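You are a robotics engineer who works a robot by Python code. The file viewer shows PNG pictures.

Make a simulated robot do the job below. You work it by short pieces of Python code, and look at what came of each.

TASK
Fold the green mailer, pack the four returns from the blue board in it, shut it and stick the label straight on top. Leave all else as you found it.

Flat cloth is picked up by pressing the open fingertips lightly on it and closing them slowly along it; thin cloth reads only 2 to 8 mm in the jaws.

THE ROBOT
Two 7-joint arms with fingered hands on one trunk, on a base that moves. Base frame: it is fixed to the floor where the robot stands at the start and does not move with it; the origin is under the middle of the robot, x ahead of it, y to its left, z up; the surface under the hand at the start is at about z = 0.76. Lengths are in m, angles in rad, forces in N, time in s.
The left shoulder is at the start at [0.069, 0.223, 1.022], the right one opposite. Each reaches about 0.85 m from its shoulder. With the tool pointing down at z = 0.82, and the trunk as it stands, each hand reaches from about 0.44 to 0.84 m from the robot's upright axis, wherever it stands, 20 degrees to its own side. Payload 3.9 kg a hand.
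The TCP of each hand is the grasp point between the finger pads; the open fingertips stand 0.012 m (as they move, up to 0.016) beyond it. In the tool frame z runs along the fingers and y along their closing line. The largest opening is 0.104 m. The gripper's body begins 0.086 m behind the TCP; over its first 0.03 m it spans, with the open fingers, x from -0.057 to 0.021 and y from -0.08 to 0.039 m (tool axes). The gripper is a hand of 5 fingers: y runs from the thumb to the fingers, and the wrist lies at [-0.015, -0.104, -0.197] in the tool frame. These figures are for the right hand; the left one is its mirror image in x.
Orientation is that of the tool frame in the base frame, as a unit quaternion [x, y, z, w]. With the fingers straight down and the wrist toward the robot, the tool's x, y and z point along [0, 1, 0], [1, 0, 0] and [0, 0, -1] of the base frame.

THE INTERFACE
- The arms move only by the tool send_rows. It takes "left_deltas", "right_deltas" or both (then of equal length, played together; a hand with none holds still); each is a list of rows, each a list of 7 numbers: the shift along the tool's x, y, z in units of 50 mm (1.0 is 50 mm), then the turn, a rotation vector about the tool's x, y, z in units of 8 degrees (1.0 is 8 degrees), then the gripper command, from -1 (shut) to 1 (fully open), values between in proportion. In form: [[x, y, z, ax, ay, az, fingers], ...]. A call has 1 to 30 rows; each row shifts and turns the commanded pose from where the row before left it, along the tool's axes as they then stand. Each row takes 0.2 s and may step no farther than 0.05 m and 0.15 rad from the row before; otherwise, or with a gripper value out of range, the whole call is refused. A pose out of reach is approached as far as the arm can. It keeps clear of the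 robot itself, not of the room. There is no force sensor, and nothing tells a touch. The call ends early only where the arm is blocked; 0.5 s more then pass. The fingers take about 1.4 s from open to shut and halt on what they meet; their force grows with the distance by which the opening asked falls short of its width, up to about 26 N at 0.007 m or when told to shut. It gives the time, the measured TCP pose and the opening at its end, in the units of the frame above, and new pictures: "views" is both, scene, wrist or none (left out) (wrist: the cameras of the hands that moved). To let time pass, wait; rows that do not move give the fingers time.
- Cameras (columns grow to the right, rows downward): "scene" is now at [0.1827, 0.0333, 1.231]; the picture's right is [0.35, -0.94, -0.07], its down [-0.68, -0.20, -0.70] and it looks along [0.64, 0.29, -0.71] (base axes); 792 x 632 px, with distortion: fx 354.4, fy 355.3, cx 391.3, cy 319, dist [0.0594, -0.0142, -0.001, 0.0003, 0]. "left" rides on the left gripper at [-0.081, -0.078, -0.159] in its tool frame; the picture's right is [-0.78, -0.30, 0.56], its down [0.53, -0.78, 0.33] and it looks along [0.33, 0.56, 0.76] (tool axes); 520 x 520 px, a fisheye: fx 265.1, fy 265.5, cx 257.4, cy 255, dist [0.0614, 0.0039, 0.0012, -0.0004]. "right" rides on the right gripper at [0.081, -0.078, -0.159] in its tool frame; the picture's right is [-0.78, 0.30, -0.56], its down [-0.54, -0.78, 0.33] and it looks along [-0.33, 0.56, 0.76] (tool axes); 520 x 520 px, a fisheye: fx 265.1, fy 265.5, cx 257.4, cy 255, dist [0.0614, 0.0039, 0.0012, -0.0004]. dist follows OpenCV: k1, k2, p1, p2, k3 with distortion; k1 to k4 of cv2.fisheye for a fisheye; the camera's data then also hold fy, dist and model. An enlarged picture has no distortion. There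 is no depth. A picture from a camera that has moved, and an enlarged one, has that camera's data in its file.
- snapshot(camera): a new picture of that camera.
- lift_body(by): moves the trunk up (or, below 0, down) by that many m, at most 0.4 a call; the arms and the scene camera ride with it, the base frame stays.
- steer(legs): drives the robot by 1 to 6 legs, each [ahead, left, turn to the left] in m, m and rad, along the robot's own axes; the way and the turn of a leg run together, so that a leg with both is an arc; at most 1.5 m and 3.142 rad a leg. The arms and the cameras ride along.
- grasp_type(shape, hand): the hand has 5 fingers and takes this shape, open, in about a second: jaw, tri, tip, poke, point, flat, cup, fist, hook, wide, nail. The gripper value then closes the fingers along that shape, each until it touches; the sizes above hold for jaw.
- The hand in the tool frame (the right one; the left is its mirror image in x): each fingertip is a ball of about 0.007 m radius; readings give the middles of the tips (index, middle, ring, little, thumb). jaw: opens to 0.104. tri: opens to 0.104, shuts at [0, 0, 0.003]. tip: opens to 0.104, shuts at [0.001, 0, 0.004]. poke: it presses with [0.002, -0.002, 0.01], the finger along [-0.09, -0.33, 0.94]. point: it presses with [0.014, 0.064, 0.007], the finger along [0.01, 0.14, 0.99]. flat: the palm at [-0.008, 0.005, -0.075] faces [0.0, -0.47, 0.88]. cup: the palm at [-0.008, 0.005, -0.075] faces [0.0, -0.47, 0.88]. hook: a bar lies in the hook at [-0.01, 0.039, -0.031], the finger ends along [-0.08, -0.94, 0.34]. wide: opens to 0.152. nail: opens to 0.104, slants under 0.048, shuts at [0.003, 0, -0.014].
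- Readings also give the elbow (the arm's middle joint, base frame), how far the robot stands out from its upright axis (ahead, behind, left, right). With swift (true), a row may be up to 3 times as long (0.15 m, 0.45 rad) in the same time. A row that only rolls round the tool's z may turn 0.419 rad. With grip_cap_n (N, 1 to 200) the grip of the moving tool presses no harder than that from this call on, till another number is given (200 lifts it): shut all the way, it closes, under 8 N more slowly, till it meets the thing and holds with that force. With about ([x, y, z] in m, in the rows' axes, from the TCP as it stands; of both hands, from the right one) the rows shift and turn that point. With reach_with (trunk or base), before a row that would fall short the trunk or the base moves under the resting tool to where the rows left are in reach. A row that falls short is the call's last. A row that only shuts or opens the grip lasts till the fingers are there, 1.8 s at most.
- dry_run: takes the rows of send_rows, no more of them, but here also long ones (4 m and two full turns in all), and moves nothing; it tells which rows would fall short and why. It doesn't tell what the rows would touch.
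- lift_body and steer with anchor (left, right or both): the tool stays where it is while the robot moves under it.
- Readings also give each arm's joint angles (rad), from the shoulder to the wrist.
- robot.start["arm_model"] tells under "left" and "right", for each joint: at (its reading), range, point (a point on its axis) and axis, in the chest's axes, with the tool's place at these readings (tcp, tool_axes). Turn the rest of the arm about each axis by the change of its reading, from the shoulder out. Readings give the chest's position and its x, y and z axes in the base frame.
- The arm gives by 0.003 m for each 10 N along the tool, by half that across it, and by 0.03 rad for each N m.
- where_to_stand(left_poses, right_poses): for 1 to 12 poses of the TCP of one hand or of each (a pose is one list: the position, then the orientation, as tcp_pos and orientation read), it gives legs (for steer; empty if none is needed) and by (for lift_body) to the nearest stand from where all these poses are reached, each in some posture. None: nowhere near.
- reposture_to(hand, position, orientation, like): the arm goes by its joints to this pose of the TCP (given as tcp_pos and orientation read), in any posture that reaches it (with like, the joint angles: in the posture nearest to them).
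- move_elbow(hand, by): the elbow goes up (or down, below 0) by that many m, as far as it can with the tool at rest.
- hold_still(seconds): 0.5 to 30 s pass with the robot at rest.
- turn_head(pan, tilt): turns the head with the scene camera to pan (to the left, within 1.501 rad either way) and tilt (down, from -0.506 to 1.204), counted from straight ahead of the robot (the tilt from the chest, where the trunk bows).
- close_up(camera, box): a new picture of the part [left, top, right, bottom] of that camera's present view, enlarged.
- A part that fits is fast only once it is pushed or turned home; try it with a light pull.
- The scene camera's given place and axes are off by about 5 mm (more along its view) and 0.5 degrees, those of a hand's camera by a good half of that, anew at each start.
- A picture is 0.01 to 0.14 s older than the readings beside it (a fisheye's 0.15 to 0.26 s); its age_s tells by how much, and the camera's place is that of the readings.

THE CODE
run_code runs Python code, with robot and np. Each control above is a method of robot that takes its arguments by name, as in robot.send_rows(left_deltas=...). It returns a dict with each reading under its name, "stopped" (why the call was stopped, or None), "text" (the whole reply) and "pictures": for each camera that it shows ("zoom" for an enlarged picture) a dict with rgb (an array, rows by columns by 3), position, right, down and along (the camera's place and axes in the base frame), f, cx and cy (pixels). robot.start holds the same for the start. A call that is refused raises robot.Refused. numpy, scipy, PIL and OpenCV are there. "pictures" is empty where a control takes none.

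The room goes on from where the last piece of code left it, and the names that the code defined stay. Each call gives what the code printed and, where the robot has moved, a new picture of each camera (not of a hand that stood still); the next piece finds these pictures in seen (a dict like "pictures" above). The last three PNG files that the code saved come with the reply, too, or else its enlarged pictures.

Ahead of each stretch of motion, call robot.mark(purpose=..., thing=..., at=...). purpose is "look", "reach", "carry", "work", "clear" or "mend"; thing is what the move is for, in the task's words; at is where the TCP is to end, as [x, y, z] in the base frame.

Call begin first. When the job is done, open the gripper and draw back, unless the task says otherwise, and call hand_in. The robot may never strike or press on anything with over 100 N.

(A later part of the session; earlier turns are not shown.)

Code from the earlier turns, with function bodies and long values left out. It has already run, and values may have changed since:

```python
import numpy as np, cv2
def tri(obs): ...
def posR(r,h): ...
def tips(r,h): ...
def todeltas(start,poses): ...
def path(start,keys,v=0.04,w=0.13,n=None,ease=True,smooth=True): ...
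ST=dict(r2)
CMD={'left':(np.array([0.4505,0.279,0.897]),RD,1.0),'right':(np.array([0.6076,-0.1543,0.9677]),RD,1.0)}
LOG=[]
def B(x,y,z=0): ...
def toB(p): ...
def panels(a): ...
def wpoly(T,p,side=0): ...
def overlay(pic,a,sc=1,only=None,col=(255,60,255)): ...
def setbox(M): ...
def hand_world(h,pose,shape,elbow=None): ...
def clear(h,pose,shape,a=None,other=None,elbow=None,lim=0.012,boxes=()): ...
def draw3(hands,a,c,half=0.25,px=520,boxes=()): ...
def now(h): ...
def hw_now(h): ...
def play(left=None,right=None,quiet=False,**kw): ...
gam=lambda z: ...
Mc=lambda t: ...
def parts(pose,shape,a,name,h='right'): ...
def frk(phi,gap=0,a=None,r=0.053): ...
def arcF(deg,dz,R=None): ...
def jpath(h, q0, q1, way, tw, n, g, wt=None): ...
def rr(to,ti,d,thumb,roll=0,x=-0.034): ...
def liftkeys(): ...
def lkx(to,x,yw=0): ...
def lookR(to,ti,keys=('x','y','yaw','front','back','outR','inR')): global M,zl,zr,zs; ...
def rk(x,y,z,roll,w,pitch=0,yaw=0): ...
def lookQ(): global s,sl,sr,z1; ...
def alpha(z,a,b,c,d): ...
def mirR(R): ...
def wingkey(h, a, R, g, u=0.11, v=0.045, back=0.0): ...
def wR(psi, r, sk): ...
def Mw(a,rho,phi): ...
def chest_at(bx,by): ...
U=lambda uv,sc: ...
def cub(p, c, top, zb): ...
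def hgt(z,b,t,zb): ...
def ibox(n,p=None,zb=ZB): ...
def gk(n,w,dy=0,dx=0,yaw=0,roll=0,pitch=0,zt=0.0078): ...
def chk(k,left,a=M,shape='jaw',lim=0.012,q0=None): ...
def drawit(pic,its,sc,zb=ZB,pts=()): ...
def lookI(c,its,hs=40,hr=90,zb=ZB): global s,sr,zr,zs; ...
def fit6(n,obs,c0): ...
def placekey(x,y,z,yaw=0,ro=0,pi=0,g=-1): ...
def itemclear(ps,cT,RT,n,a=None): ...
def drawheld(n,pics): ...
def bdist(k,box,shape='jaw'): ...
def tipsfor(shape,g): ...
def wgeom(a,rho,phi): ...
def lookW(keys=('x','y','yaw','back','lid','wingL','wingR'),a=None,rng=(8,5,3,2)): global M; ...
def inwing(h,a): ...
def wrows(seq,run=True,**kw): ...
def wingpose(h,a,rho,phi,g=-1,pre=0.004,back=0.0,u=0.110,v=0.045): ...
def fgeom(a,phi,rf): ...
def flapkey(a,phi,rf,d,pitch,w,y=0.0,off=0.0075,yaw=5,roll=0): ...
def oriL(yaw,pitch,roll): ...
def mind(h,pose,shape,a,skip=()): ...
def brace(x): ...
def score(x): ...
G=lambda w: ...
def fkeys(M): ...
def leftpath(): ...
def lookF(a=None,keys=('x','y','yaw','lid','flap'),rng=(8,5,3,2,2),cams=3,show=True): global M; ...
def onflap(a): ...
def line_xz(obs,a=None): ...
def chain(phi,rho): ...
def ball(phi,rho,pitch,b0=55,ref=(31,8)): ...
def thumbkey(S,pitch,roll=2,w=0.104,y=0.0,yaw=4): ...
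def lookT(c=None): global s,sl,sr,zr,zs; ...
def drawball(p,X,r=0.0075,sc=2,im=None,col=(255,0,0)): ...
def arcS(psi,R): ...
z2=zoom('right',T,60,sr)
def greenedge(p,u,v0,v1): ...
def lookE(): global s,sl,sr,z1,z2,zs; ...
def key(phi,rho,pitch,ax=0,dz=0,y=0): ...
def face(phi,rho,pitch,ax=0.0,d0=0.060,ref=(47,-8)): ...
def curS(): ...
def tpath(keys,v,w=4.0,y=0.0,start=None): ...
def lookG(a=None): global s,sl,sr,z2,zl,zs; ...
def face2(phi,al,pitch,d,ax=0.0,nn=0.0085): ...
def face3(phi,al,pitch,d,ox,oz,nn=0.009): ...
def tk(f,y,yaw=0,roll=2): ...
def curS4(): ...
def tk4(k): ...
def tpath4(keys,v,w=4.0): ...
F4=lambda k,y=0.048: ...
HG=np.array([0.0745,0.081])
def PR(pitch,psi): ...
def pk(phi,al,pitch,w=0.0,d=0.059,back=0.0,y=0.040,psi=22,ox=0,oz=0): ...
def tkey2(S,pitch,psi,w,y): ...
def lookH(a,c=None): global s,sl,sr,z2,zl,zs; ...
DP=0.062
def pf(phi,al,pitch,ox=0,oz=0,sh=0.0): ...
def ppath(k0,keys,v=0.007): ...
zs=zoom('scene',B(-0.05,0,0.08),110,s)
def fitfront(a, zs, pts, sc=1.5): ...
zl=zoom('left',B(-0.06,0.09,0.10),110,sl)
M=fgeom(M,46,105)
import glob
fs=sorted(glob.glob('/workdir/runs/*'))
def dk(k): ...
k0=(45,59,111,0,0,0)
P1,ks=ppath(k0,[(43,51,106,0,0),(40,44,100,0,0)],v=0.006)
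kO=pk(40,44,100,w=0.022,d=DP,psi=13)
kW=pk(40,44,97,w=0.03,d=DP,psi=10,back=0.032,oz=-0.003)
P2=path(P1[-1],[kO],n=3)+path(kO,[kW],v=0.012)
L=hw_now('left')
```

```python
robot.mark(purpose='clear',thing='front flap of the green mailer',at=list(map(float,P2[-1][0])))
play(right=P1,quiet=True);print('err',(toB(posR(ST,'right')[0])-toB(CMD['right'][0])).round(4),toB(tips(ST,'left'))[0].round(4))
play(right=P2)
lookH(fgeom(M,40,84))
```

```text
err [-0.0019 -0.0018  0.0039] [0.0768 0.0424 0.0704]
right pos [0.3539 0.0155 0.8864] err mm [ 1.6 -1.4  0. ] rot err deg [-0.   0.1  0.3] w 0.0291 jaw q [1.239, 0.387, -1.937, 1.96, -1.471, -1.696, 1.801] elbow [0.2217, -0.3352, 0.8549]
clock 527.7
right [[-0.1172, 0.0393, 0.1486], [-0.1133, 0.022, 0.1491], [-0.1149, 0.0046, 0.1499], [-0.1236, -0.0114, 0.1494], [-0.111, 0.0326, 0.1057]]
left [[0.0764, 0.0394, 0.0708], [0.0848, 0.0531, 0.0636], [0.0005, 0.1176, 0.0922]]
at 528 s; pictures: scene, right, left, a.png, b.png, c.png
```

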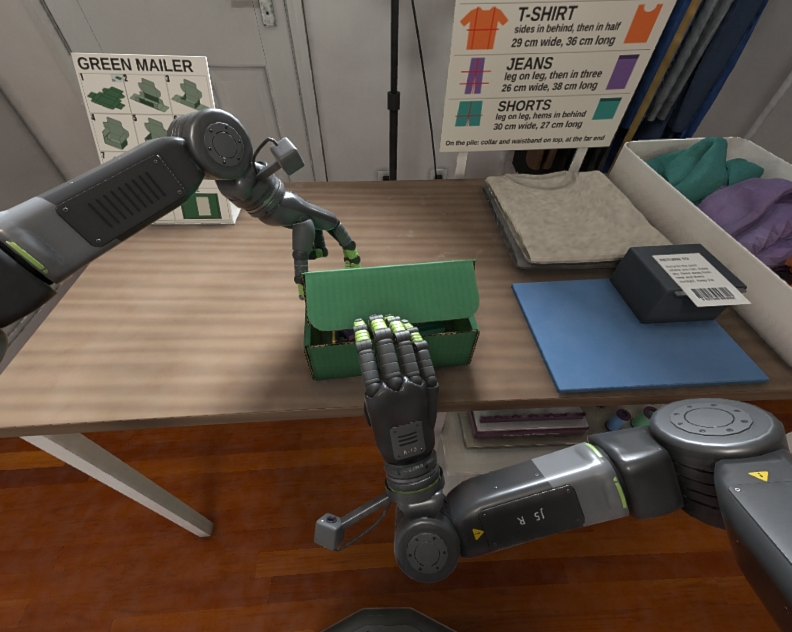

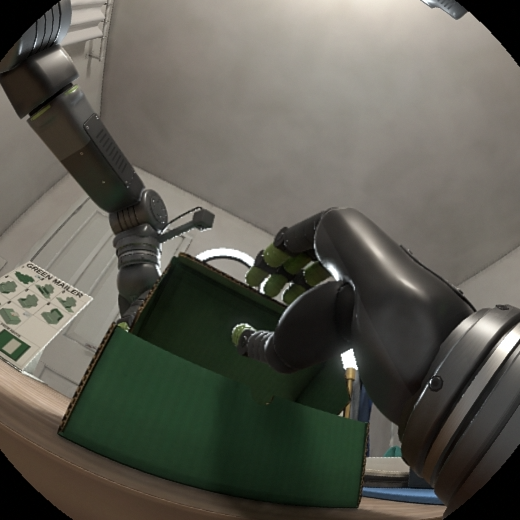

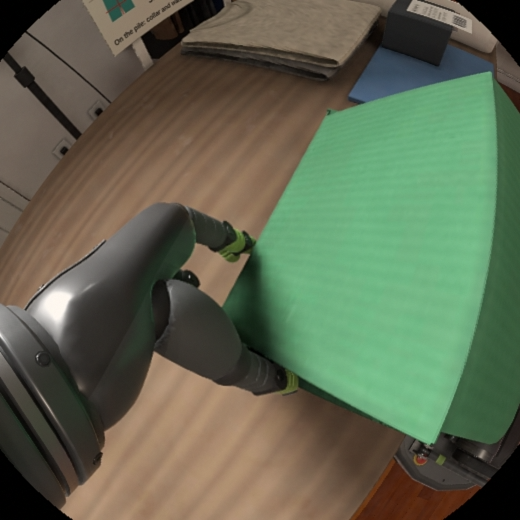

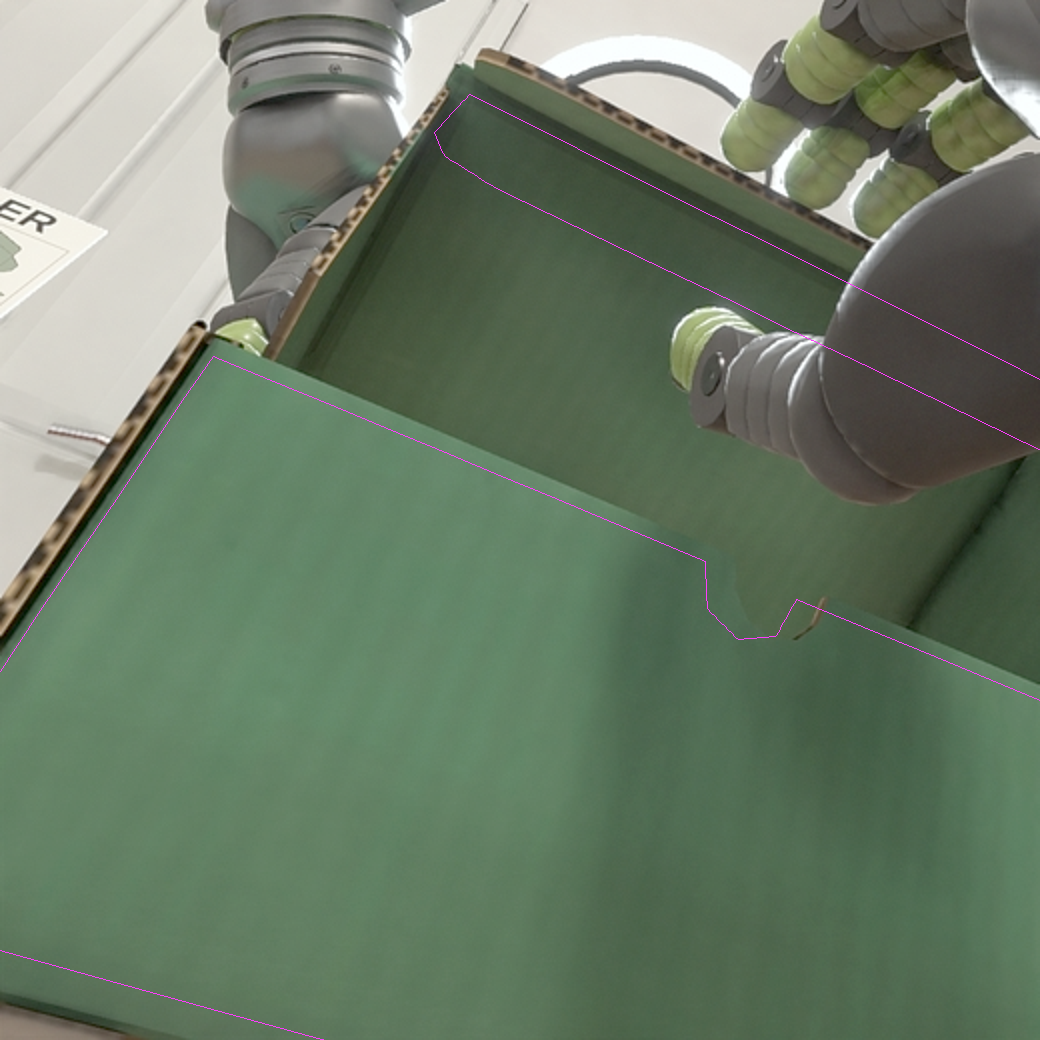

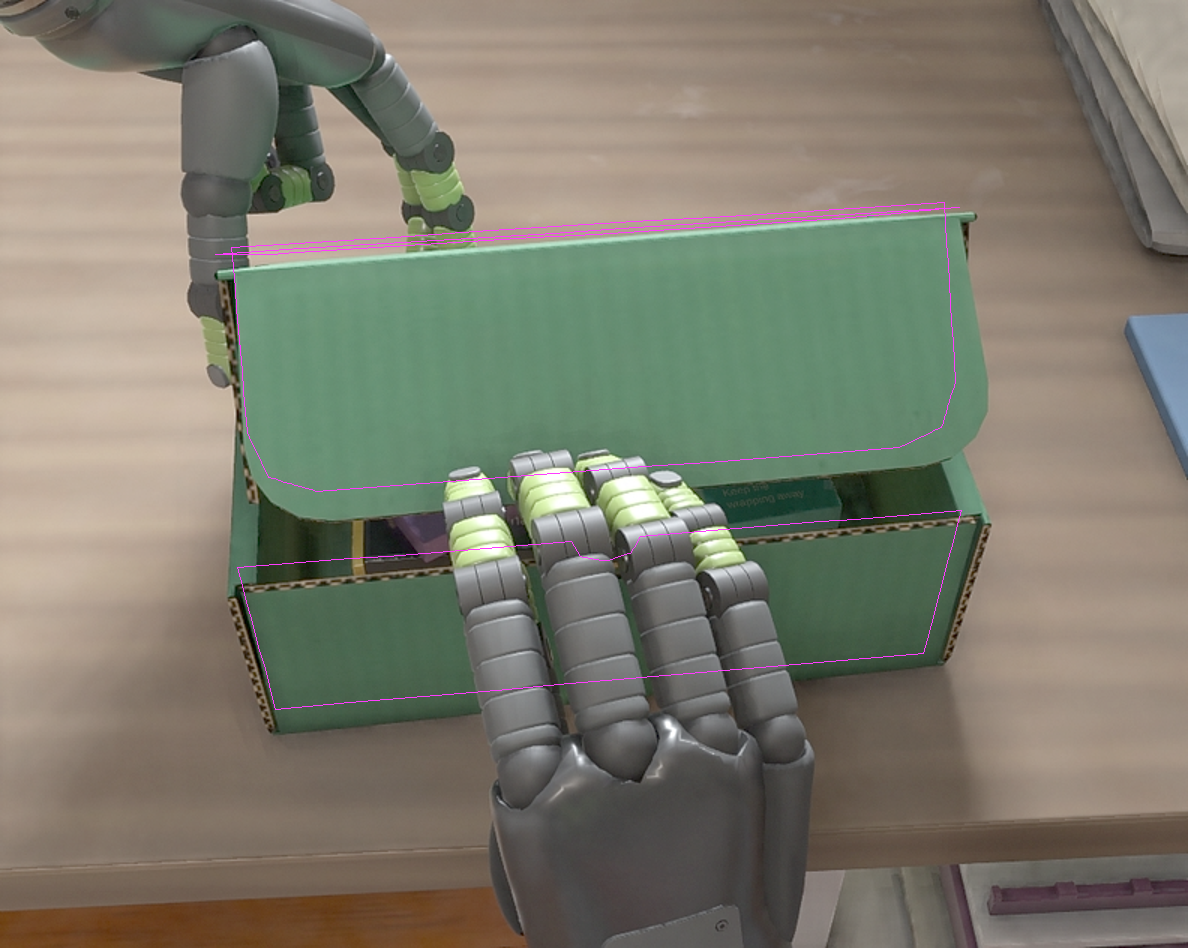

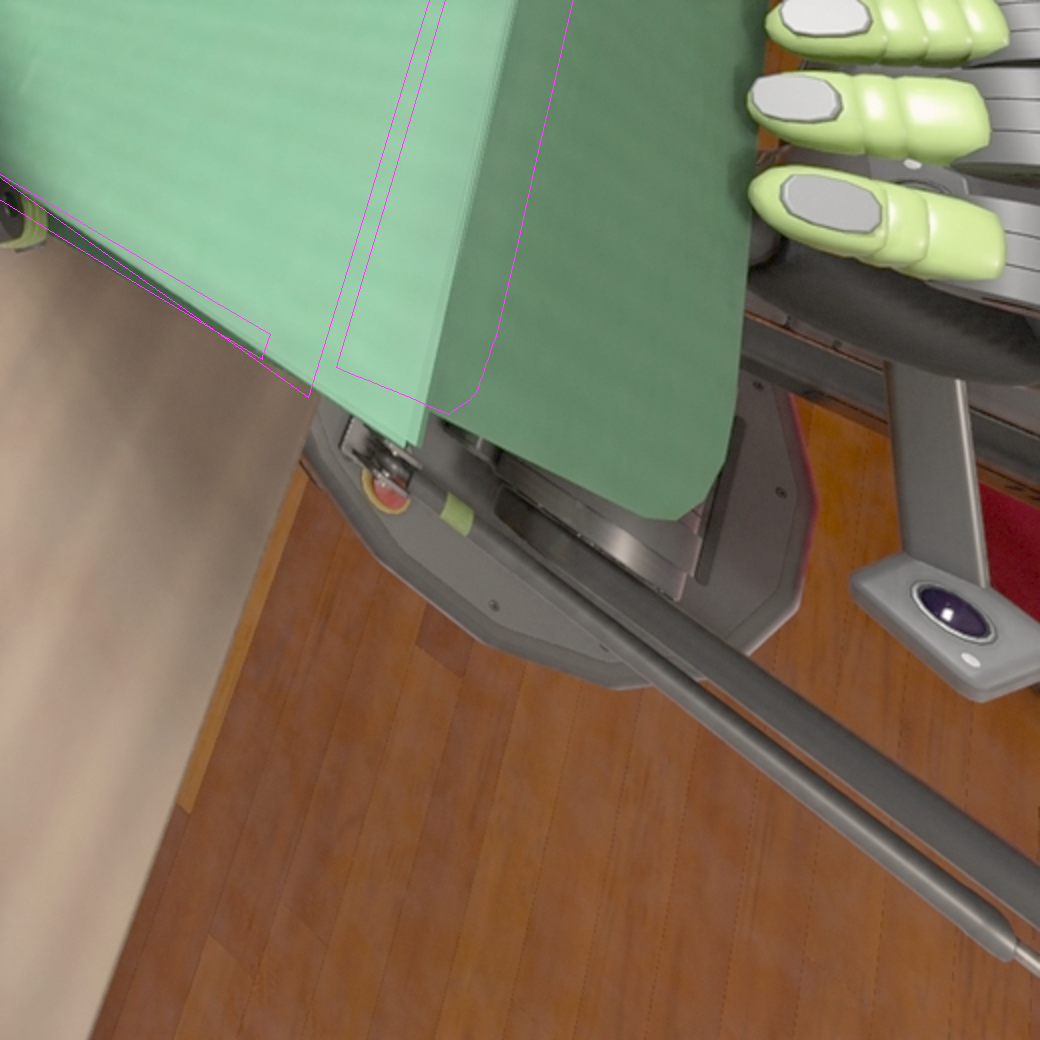

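```python
M1=fitfront(M,zs,[(229,597),(990,522),(270,735),(946,663)])
setbox(M1)
for nm,obs in (('crease',[(zs,U((216,275),1.5)),(z2,U((460,66),2)),(zl,U((416,447),2))]),):
    pass
print('creaseL',toB(tri([(zs,U((216,275),1.5)),(z2,U((459,66),2)),(zl,U((415,448),2))])))
```

```text
box [ 0.4654 -0.0076  6.6839] res px [ 0.1 -1.3 -0.5 -1.1  0.3  1.4  0.1  1.3]
creaseL [[-0.0404  0.1083  0.1764]
 [-0.4606  0.063  -0.7592]]
at 528 s; pictures: none, as the robot has not moved
```

```python
x,res=line_xz([(zs,U((400,517),1.5)),(zs,U((800,474),1.5)),(z2,U((600,93),2)),(z2,U((700,145),2)),(zl,U((745,300),2)),(zl,U((741,370),2))]);print(x,res)
C=np.array([-0.0404,0.1764]);d=x-C;print(np.linalg.norm(d),np.degrees(np.arctan2(-d[1],-d[0])))
for rho in (66,70,74,78): print(rho,chain(39.7,rho)[3].round(4))
print('right',toB(tips(ST,'right')).round(4).tolist());print('left',toB(tips(ST,'left'))[[0,1,4]].round(4).tolist())
M=fgeom(M1,39.7,70)
overlay(dict(z2,rgb=gam(z2)),M,2,only=['flap','front']).save('/workdir/a.png')
overlay(dict(zs,rgb=gam(zs)),M,1.5,only=['flap','front','lid']).save('/workdir/b.png')
overlay(dict(zl,rgb=gam(zl)),M,2,only=['flap','lid','spL']).save('/workdir/c.png')
```

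```text
[-0.1046  0.1437] [-1.   0.4  1.7  1.9  1.9  1.7]
0.07210686608051545 27.00786539681924
66 [-0.1041  0.146 ]
70 [-0.1019  0.1416]
74 [-0.0993  0.1374]
78 [-0.0965  0.1333]
right [[-0.1083, 0.0428, 0.1486], [-0.1048, 0.0254, 0.1491], [-0.1068, 0.0081, 0.1499], [-0.1159, -0.0077, 0.1494], [-0.1022, 0.036, 0.1057]]
left [[0.0853, 0.0384, 0.0708], [0.094, 0.0519, 0.0636], [0.0112, 0.1183, 0.0922]]
at 528 s; pictures: a.png, b.png, c.png
```

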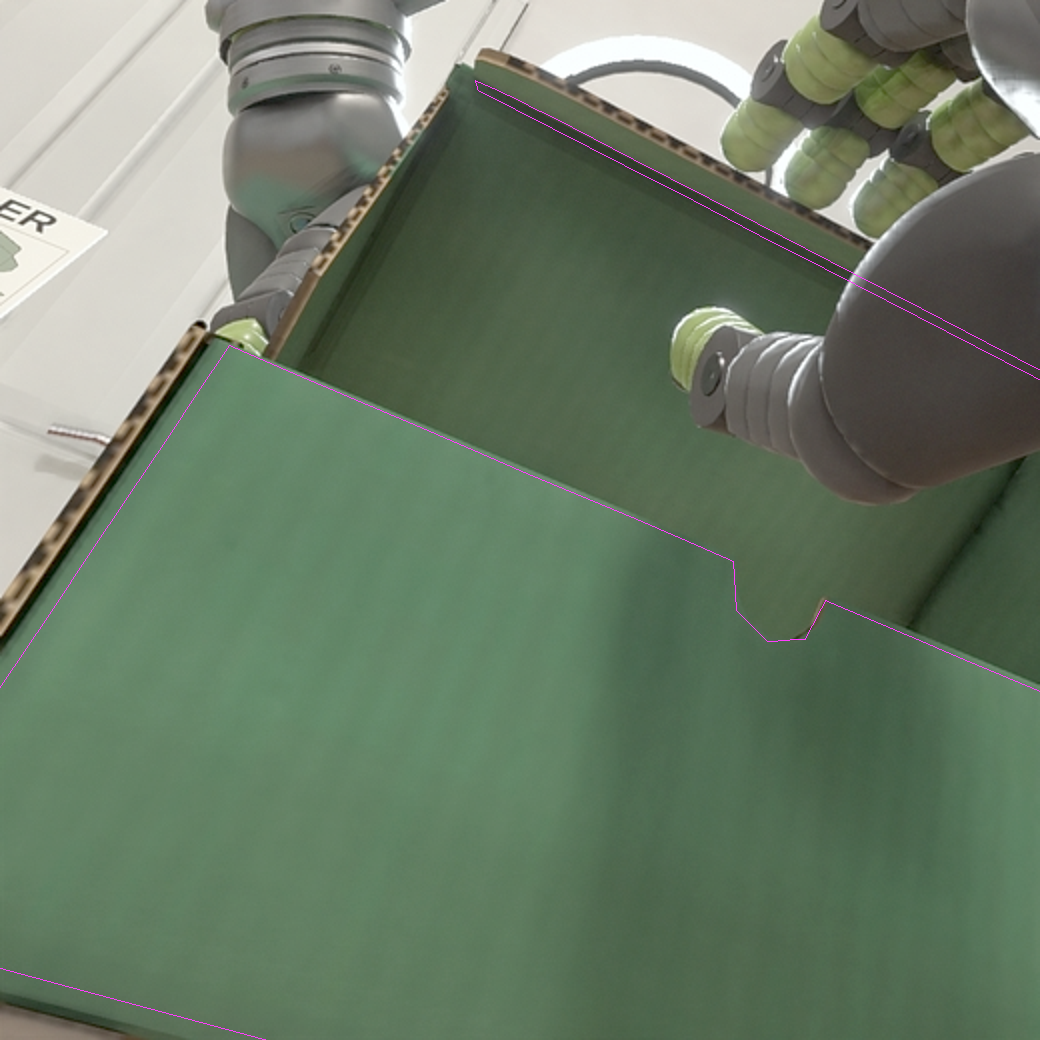

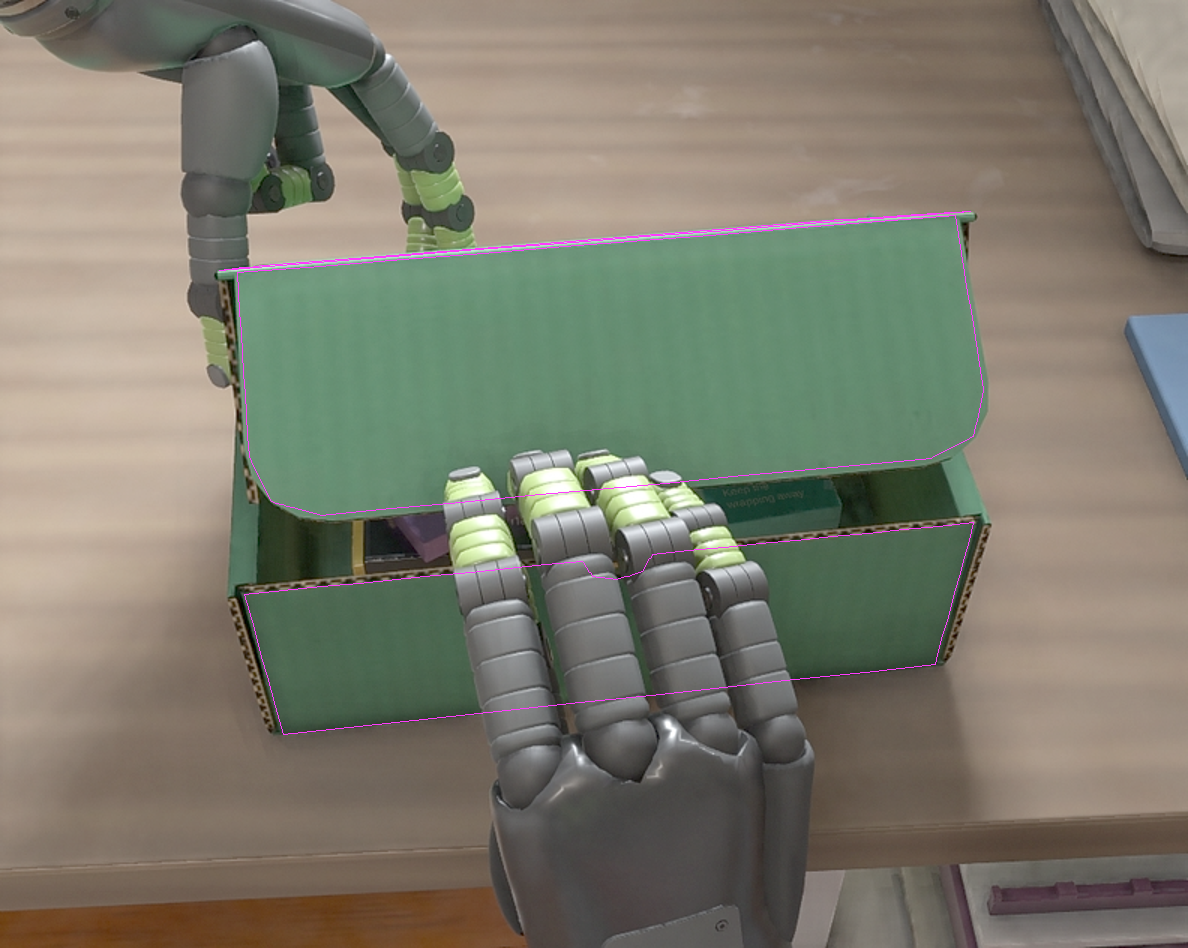

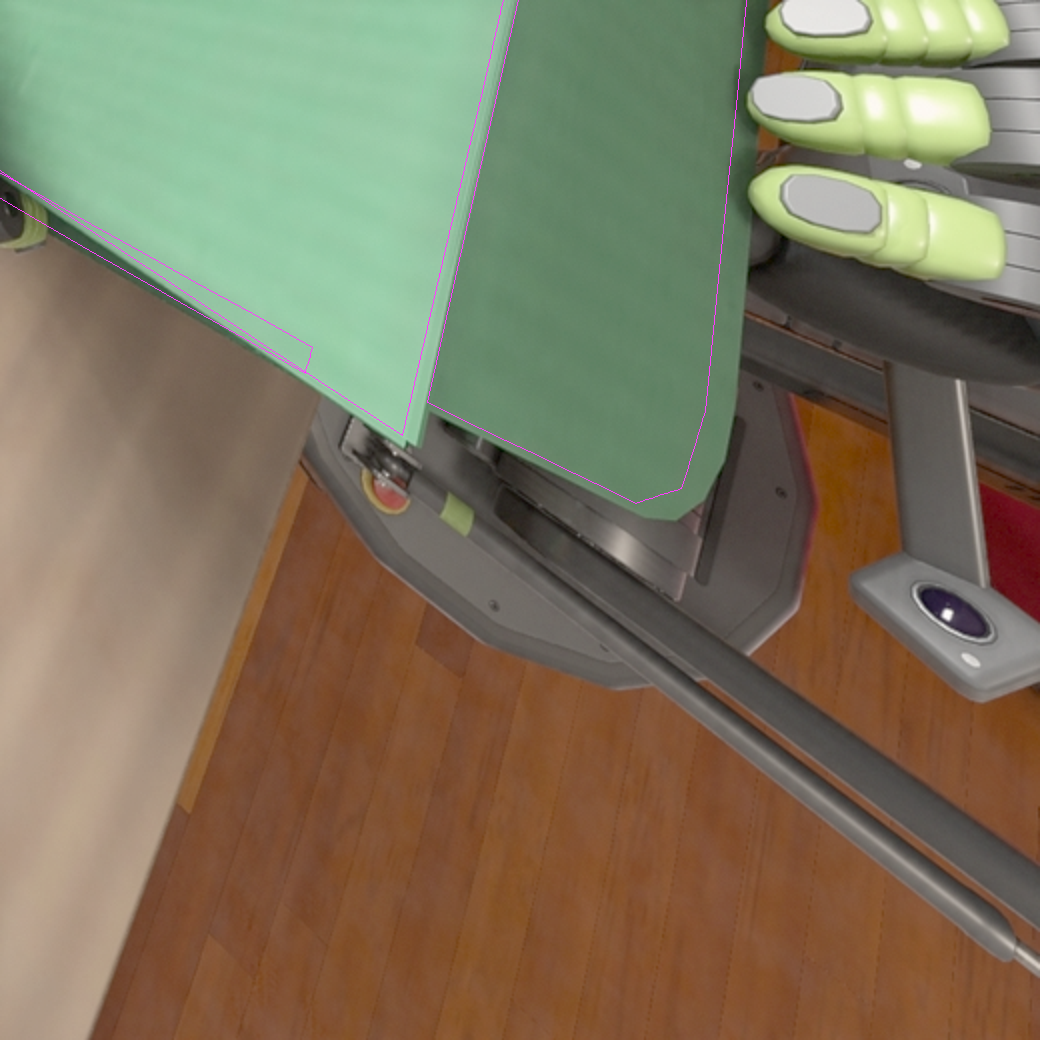

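```python
M=fgeom(M1,39.7,66.5);setbox(M)
print(ST['right_fingertips'])
YP=0.040
kA=tk4(F4((39.7,27,8,0.056,0,0,0.014),YP))
keys=[tkey2((-0.120,0.112),88,9,0.065,0.038),tkey2((-0.130,0.135),62,5,0.104,0.039),tkey2((-0.122,0.162),32,2,0.104,YP),kA]
PA=path(CMD['right'],keys,v=0.03,w=0.13)
L=hw_now('left');print(len(PA))
q=np.array(ST['right_joint angles'])
for p in PA: print(toB(p[0]+p[1].apply(tipsfor('jaw',p[2])[0][4])).round(4),round(p[2],2),clear('right',p,'jaw',M,other=L))
r=robot.dry_run(right_deltas=todeltas(CMD['right'],PA));print(r['text'][:600])
for k in [(39,45,9,0.055,0.005,0),(38,60,15,0.053,0.010,0),(36,72,22,0.052,0.014,0),(27,81,27,0.051,0.014,0)]:
    kk=tk4(F4(k[:4]+(0,0),YP));print(k,face3(*k[:4],0,0).round(4),chain(k[0],k[0]+k[1])[3].round(4),clear('right',kk,'jaw',fgeom(M,k[0],k[0]+k[1]),other=L))
draw3([hand_world('right',kA,'jaw'),L,hand_world('right',kk,'jaw')],[M,fgeom(M,27,108)],B(0,0.03,0.15),0.2).save('/workdir/a.png')
```

```text
[[0.0064, 0.0221, 0.0035], [-0.0114, 0.0221, 0.0043], [-0.0282, 0.0231, -0.0003], [-0.0424, 0.0237, -0.0117], [-0.0004, -0.0213, 0.0033]]
14
[-0.1092  0.0378  0.1064] -0.25 flap:m3 10,i3 12
[-0.1176  0.038   0.1106] 0.09 
[-0.1224  0.0379  0.1156] 0.36 
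[-0.1253  0.0381  0.1235] 0.57 
[-0.1272  0.0384  0.1307] 0.78 
[-0.1297  0.039   0.1349] 0.98 
[-0.1303  0.0391  0.1409] 1.0 
[-0.1292  0.0394  0.1475] 1.0 
[-0.1267  0.0396  0.1541] 1.0 
[-0.1229  0.0399  0.1607] 1.0 
[-0.1177  0.0401  0.1655] 1.0 
[-0.1104  0.0401  0.1662] 1.0 
[-0.1014  0.0401  0.1645] 1.0 flap:t3 9 | OTHER:palm-cam 36
[-0.0962  0.04    0.1631] 1.0 flap:t3 6 | OTHER:palm-cam 29
every row is in reach
right fingertips at the last pose, as now bent (base frame): [[0.446, 0.035, 0.933], [0.448, 0.019, 0.932], [0.451, 0.002, 0.936], [0.453, -0.013, 0.947], [0.404, 0.025, 0.928]]
(39, 45, 9, 0.055, 0.005, 0) [-0.0864  0.1421  9.    ] [-0.0923  0.1256] flap:t3 1 | OTHER:palm-cam 32
(38, 60, 15, 0.053, 0.01, 0) [-0.0771  0.1312 15.    ] [-0.0795  0.112 ] flap:t3 1 | OTHER:palm-cam 36
(36, 72, 22, 0.052, 0.014, 0) [-0.0705  0.1218 22.    ] [-0.0692  0.1016] flap:t3 0
(27, 81, 27, 0.051, 0.014, 0) [-0.0749  0.0996 27.    ] [-0.0706  0.0789] front:t3 12 | flap:t3 0
at 528 s; pictures: scene, a.png
```

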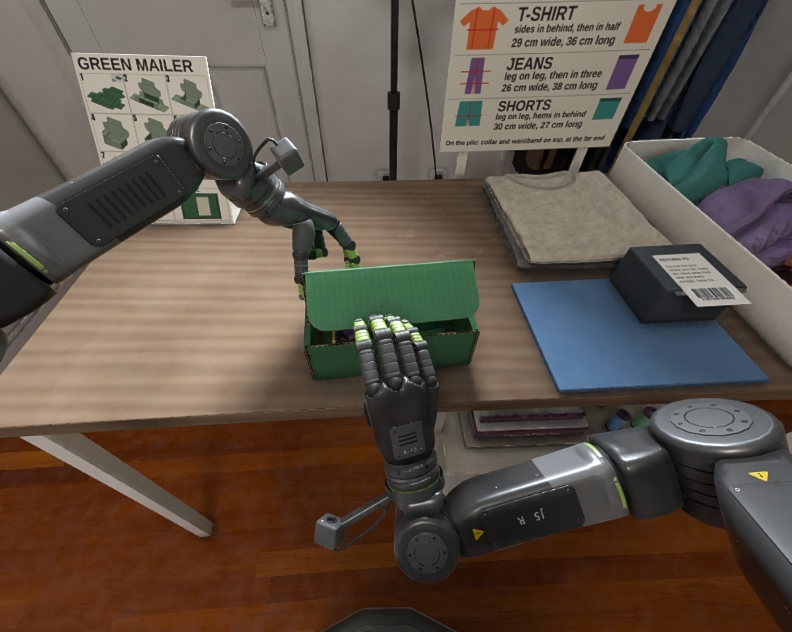

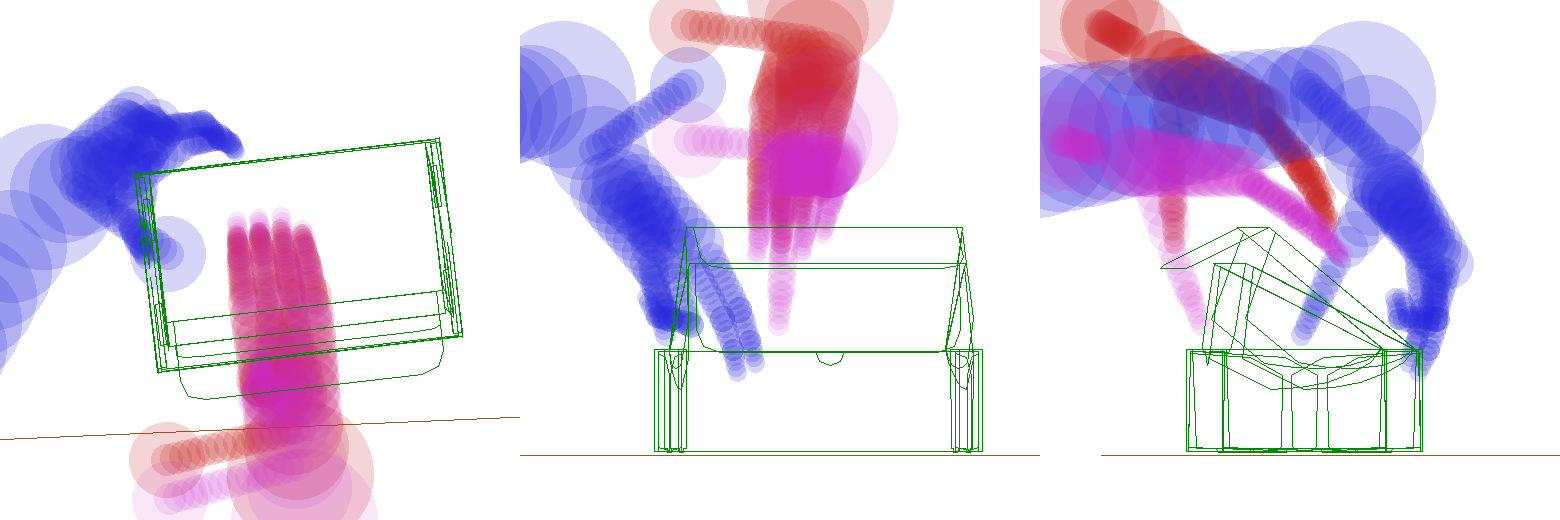

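```python
kE=tk4(F4((38.5,58,14,0.053,0.008,0.002),YP))
robot.mark(purpose='reach',thing='front flap of the green mailer',at=list(map(float,kA[0])))
play(right=PA)
print(toB(tips(ST,'right')[4]).round(4),curS4().round(4))
robot.mark(purpose='work',thing='front flap of the green mailer',at=list(map(float,kE[0])))
play(right=tpath4([F4((39.7,29,8,0.056,0,0),YP),F4((39.3,44,9,0.055,0.003,0.001),YP),F4((38.5,58,14,0.053,0.008,0.002),YP)],v=0.006))
lookH(fgeom(M,38.5,96),B(-0.07,0.04,0.11));print(curS4().round(4))
```

```text
right pos [0.4256 0.0269 0.9348] err mm [ 1.7 -0.6  1.4] rot err deg [0.1 0.2 0.3] w 0.0981 jaw q [1.616, 0.215, -1.087, 1.854, 0.733, -1.808, 1.189] elbow [0.2794, -0.2826, 0.9795]
clock 531.2
[-0.0946  0.0386  0.166 ] [-0.0962  0.1631  8.0048  0.04  ]
right pos [0.4487 0.0295 0.9119] err mm [-0.3 -0.7  0. ] rot err deg [ 0.  -0.   0.2] w 0.1032 jaw q [1.613, 0.258, -1.203, 1.861, 0.621, -1.674, 1.243] elbow [0.2765, -0.2934, 0.9765]
clock 533.3
right [[0.0456, 0.0444, 0.1633], [0.0458, 0.0283, 0.1625], [0.0461, 0.0103, 0.1645], [0.0384, -0.0057, 0.1829], [-0.07, 0.0388, 0.1367]]
left [[0.0876, 0.0403, 0.0695], [0.0946, 0.0537, 0.0622], [0.0118, 0.12, 0.0909]]
[-0.0697  0.1355 14.0082  0.04  ]
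at 533 s; pictures: scene, right, a.png, b.png, c.png
```

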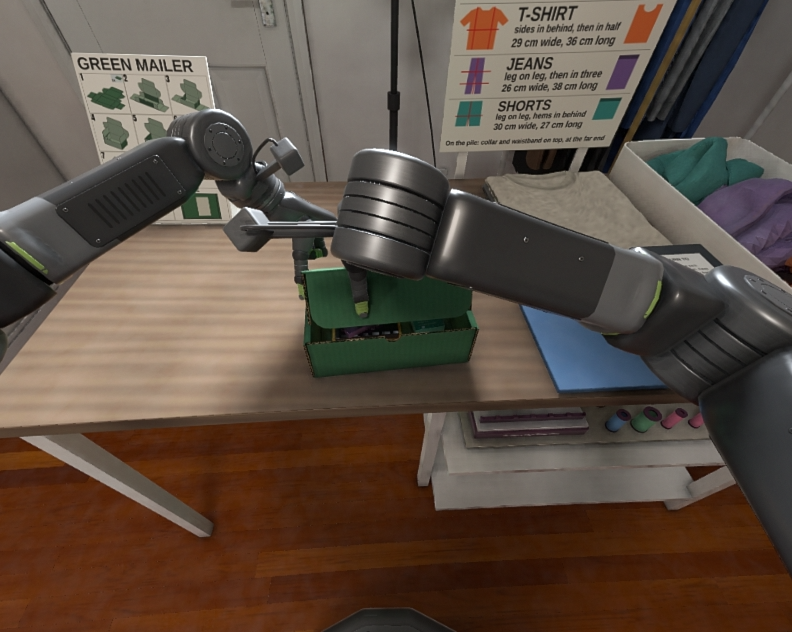

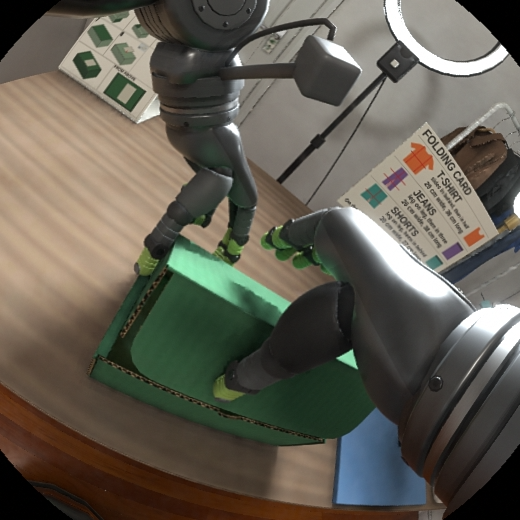

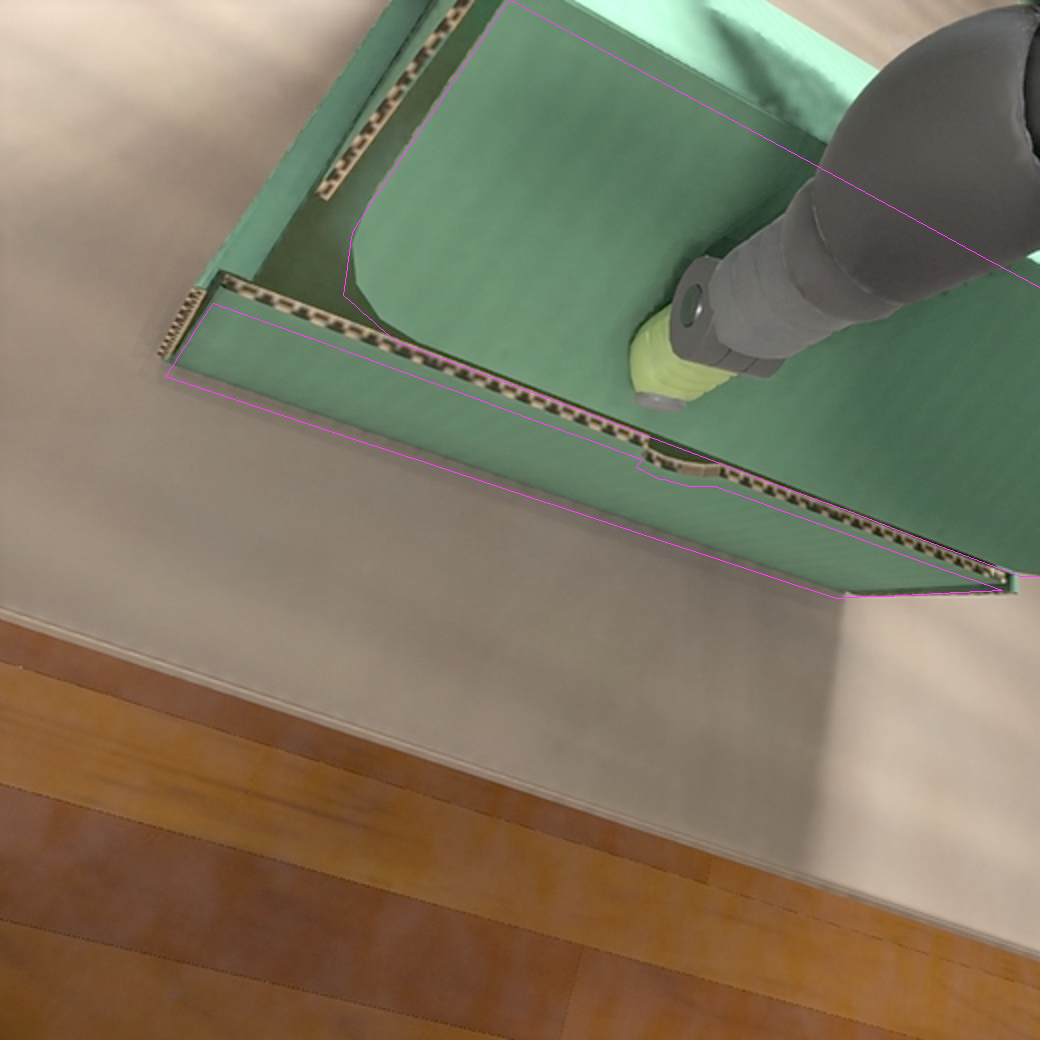

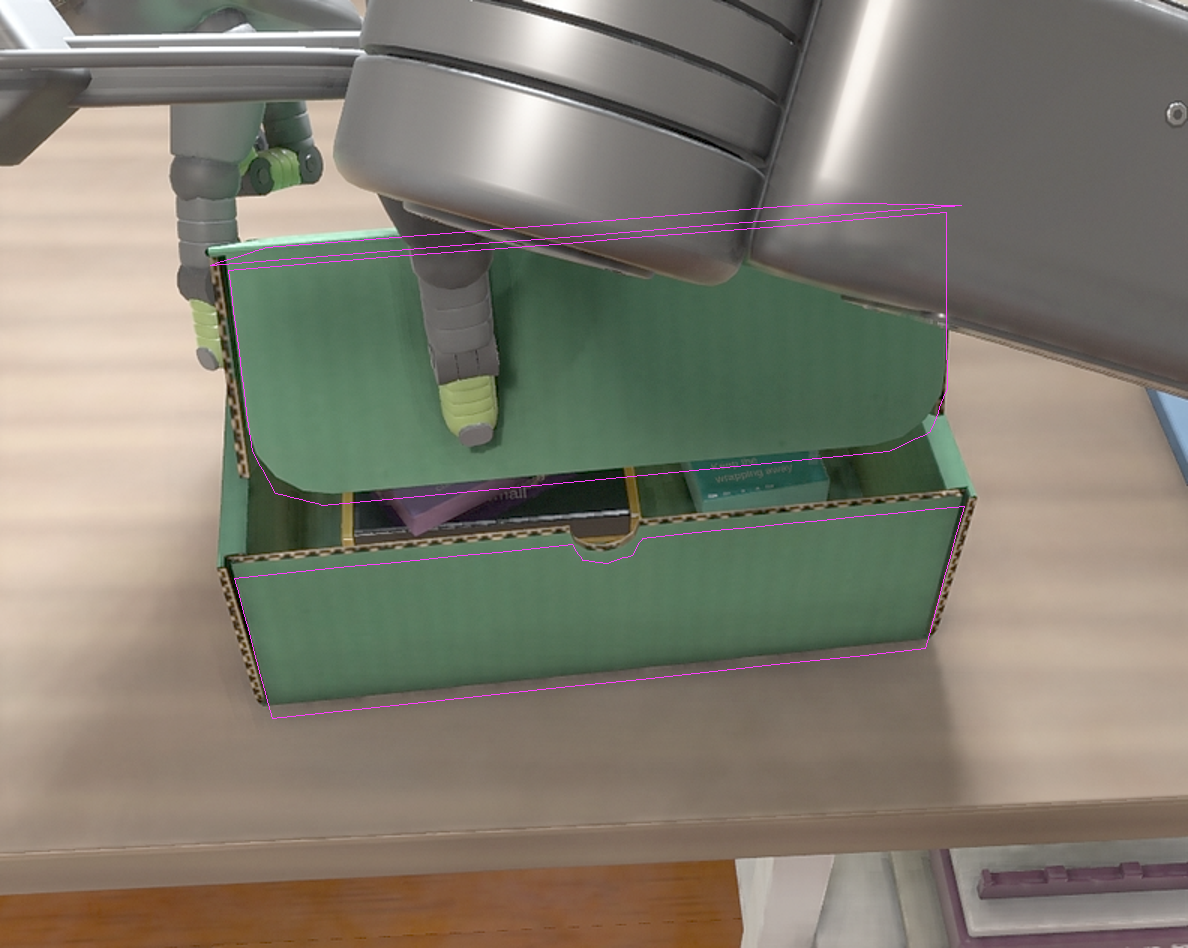

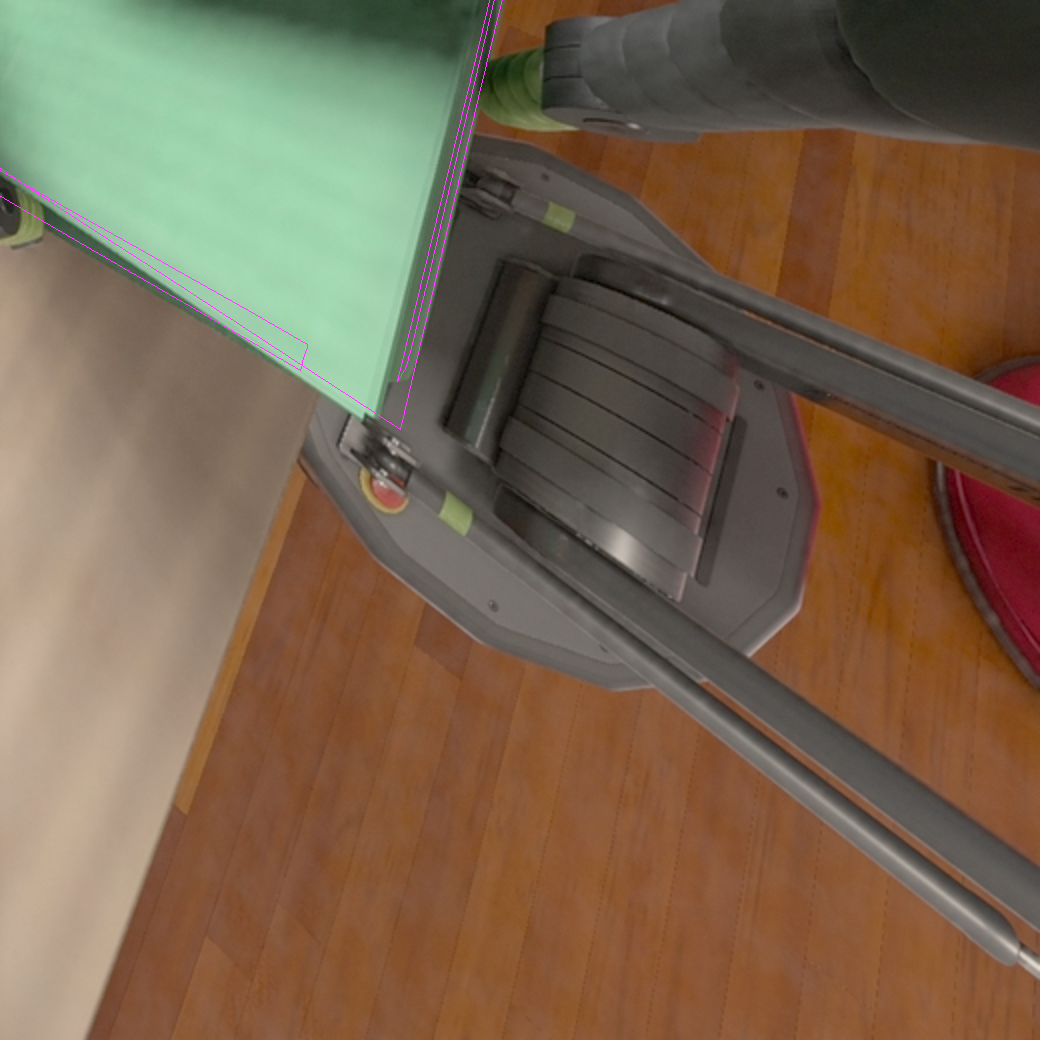

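```python
M1=fitfront(M,zs,[(219,568),(977,496),(259,704),(936,634)])
setbox(M1)
c=toB(tri([(zs,U((207,252),1.5)),(zl,U((367,420),2))])[0]);print('crease',c.round(4),np.degrees(np.arctan2(c[2]-HG[1],HG[0]-c[0])),np.hypot(c[2]-HG[1],HG[0]-c[0]))
x,res=line_xz([(zs,U((400,487),1.5)),(zs,U((800,450),1.5)),(z2,U((450,357),2)),(z2,U((680,443),2))]);print(x,res)
for ph,rho in ((38.5,96),(38,96),(38,98),(39,98)): print(ph,rho,chain(ph,rho)[3].round(4))
print('thumb',toB(tips(ST,'right')[4]).round(4),curS4().round(4),'left',toB(tips(ST,'left'))[[0,1,4]].round(4).tolist())
P=panels(M1);print(toB(wpoly(*P['front'],1)).round(4)[:4],toB(wpoly(*P['front'],-1)).round(4)[:4])
```

```text
box [ 0.4704 -0.0075  6.4819] res px [ 0.7 -2.2 -0.6 -1.9  1.3  2.3 -1.6  2.7]
crease [-0.0415  0.1082  0.175 ] 39.03713491133171 0.1492917668690314
[-0.0862  0.1202] [-0.1  0.1 -0.2  0.2]
38.5 96 [-0.0813  0.1147]
38 96 [-0.0815  0.1134]
38 98 [-0.0795  0.112 ]
39 98 [-0.0789  0.1147]
thumb [-0.0752  0.0391  0.1367] [-0.0748  0.1355 14.0015  0.0402] left [[0.0824, 0.0411, 0.0695], [0.0894, 0.0545, 0.0622], [0.0063, 0.1205, 0.0909]]
[[-0.075  -0.115   0.0025]
 [-0.075   0.115   0.0025]
 [-0.0736  0.115   0.08  ]
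 [-0.0736  0.011   0.08  ]] [[-0.078  -0.115   0.0025]
 [-0.078   0.115   0.0025]
 [-0.0766  0.115   0.08  ]
 [-0.0766  0.011   0.08  ]]
at 533 s; pictures: none, as the robot has not moved
```

```python
k1=F4((37.5,66,19,0.049,0.002,0,0.004),YP);k2=F4((33,76,24,0.049,0.004,0,0.004),YP);print(k1,k2)
robot.mark(purpose='work',thing='front flap of the green mailer',at=list(map(float,tk4(k2)[0])))
play(right=tpath4([k1,k2],v=0.005))
M=fgeom(M1,33,108)
lookH(M,B(-0.07,0.04,0.10));print(curS4().round(4))
```

```text
[-0.0651  0.1284 19.      0.04  ] [-0.062   0.1155 24.      0.04  ]
right pos [0.4576 0.0302 0.9031] err mm [-0.4 -0.2  1.4] rot err deg [0.1 0.4 0.4] w 0.0999 jaw q [1.567, 0.286, -1.281, 1.934, 0.403, -1.618, 1.312] elbow [0.2747, -0.3017, 0.9595]
clock 535.3
right [[0.0467, 0.0443, 0.1639], [0.047, 0.0283, 0.1632], [0.0469, 0.0103, 0.1651], [0.0362, -0.0057, 0.1819], [-0.0615, 0.0395, 0.1179]]
left [[0.0817, 0.0404, 0.0698], [0.0907, 0.0534, 0.0634], [0.0074, 0.1192, 0.0919]]
[-0.062   0.1155 24.013   0.04  ]
at 535 s; pictures: scene, right, a.png, b.png, c.png
```

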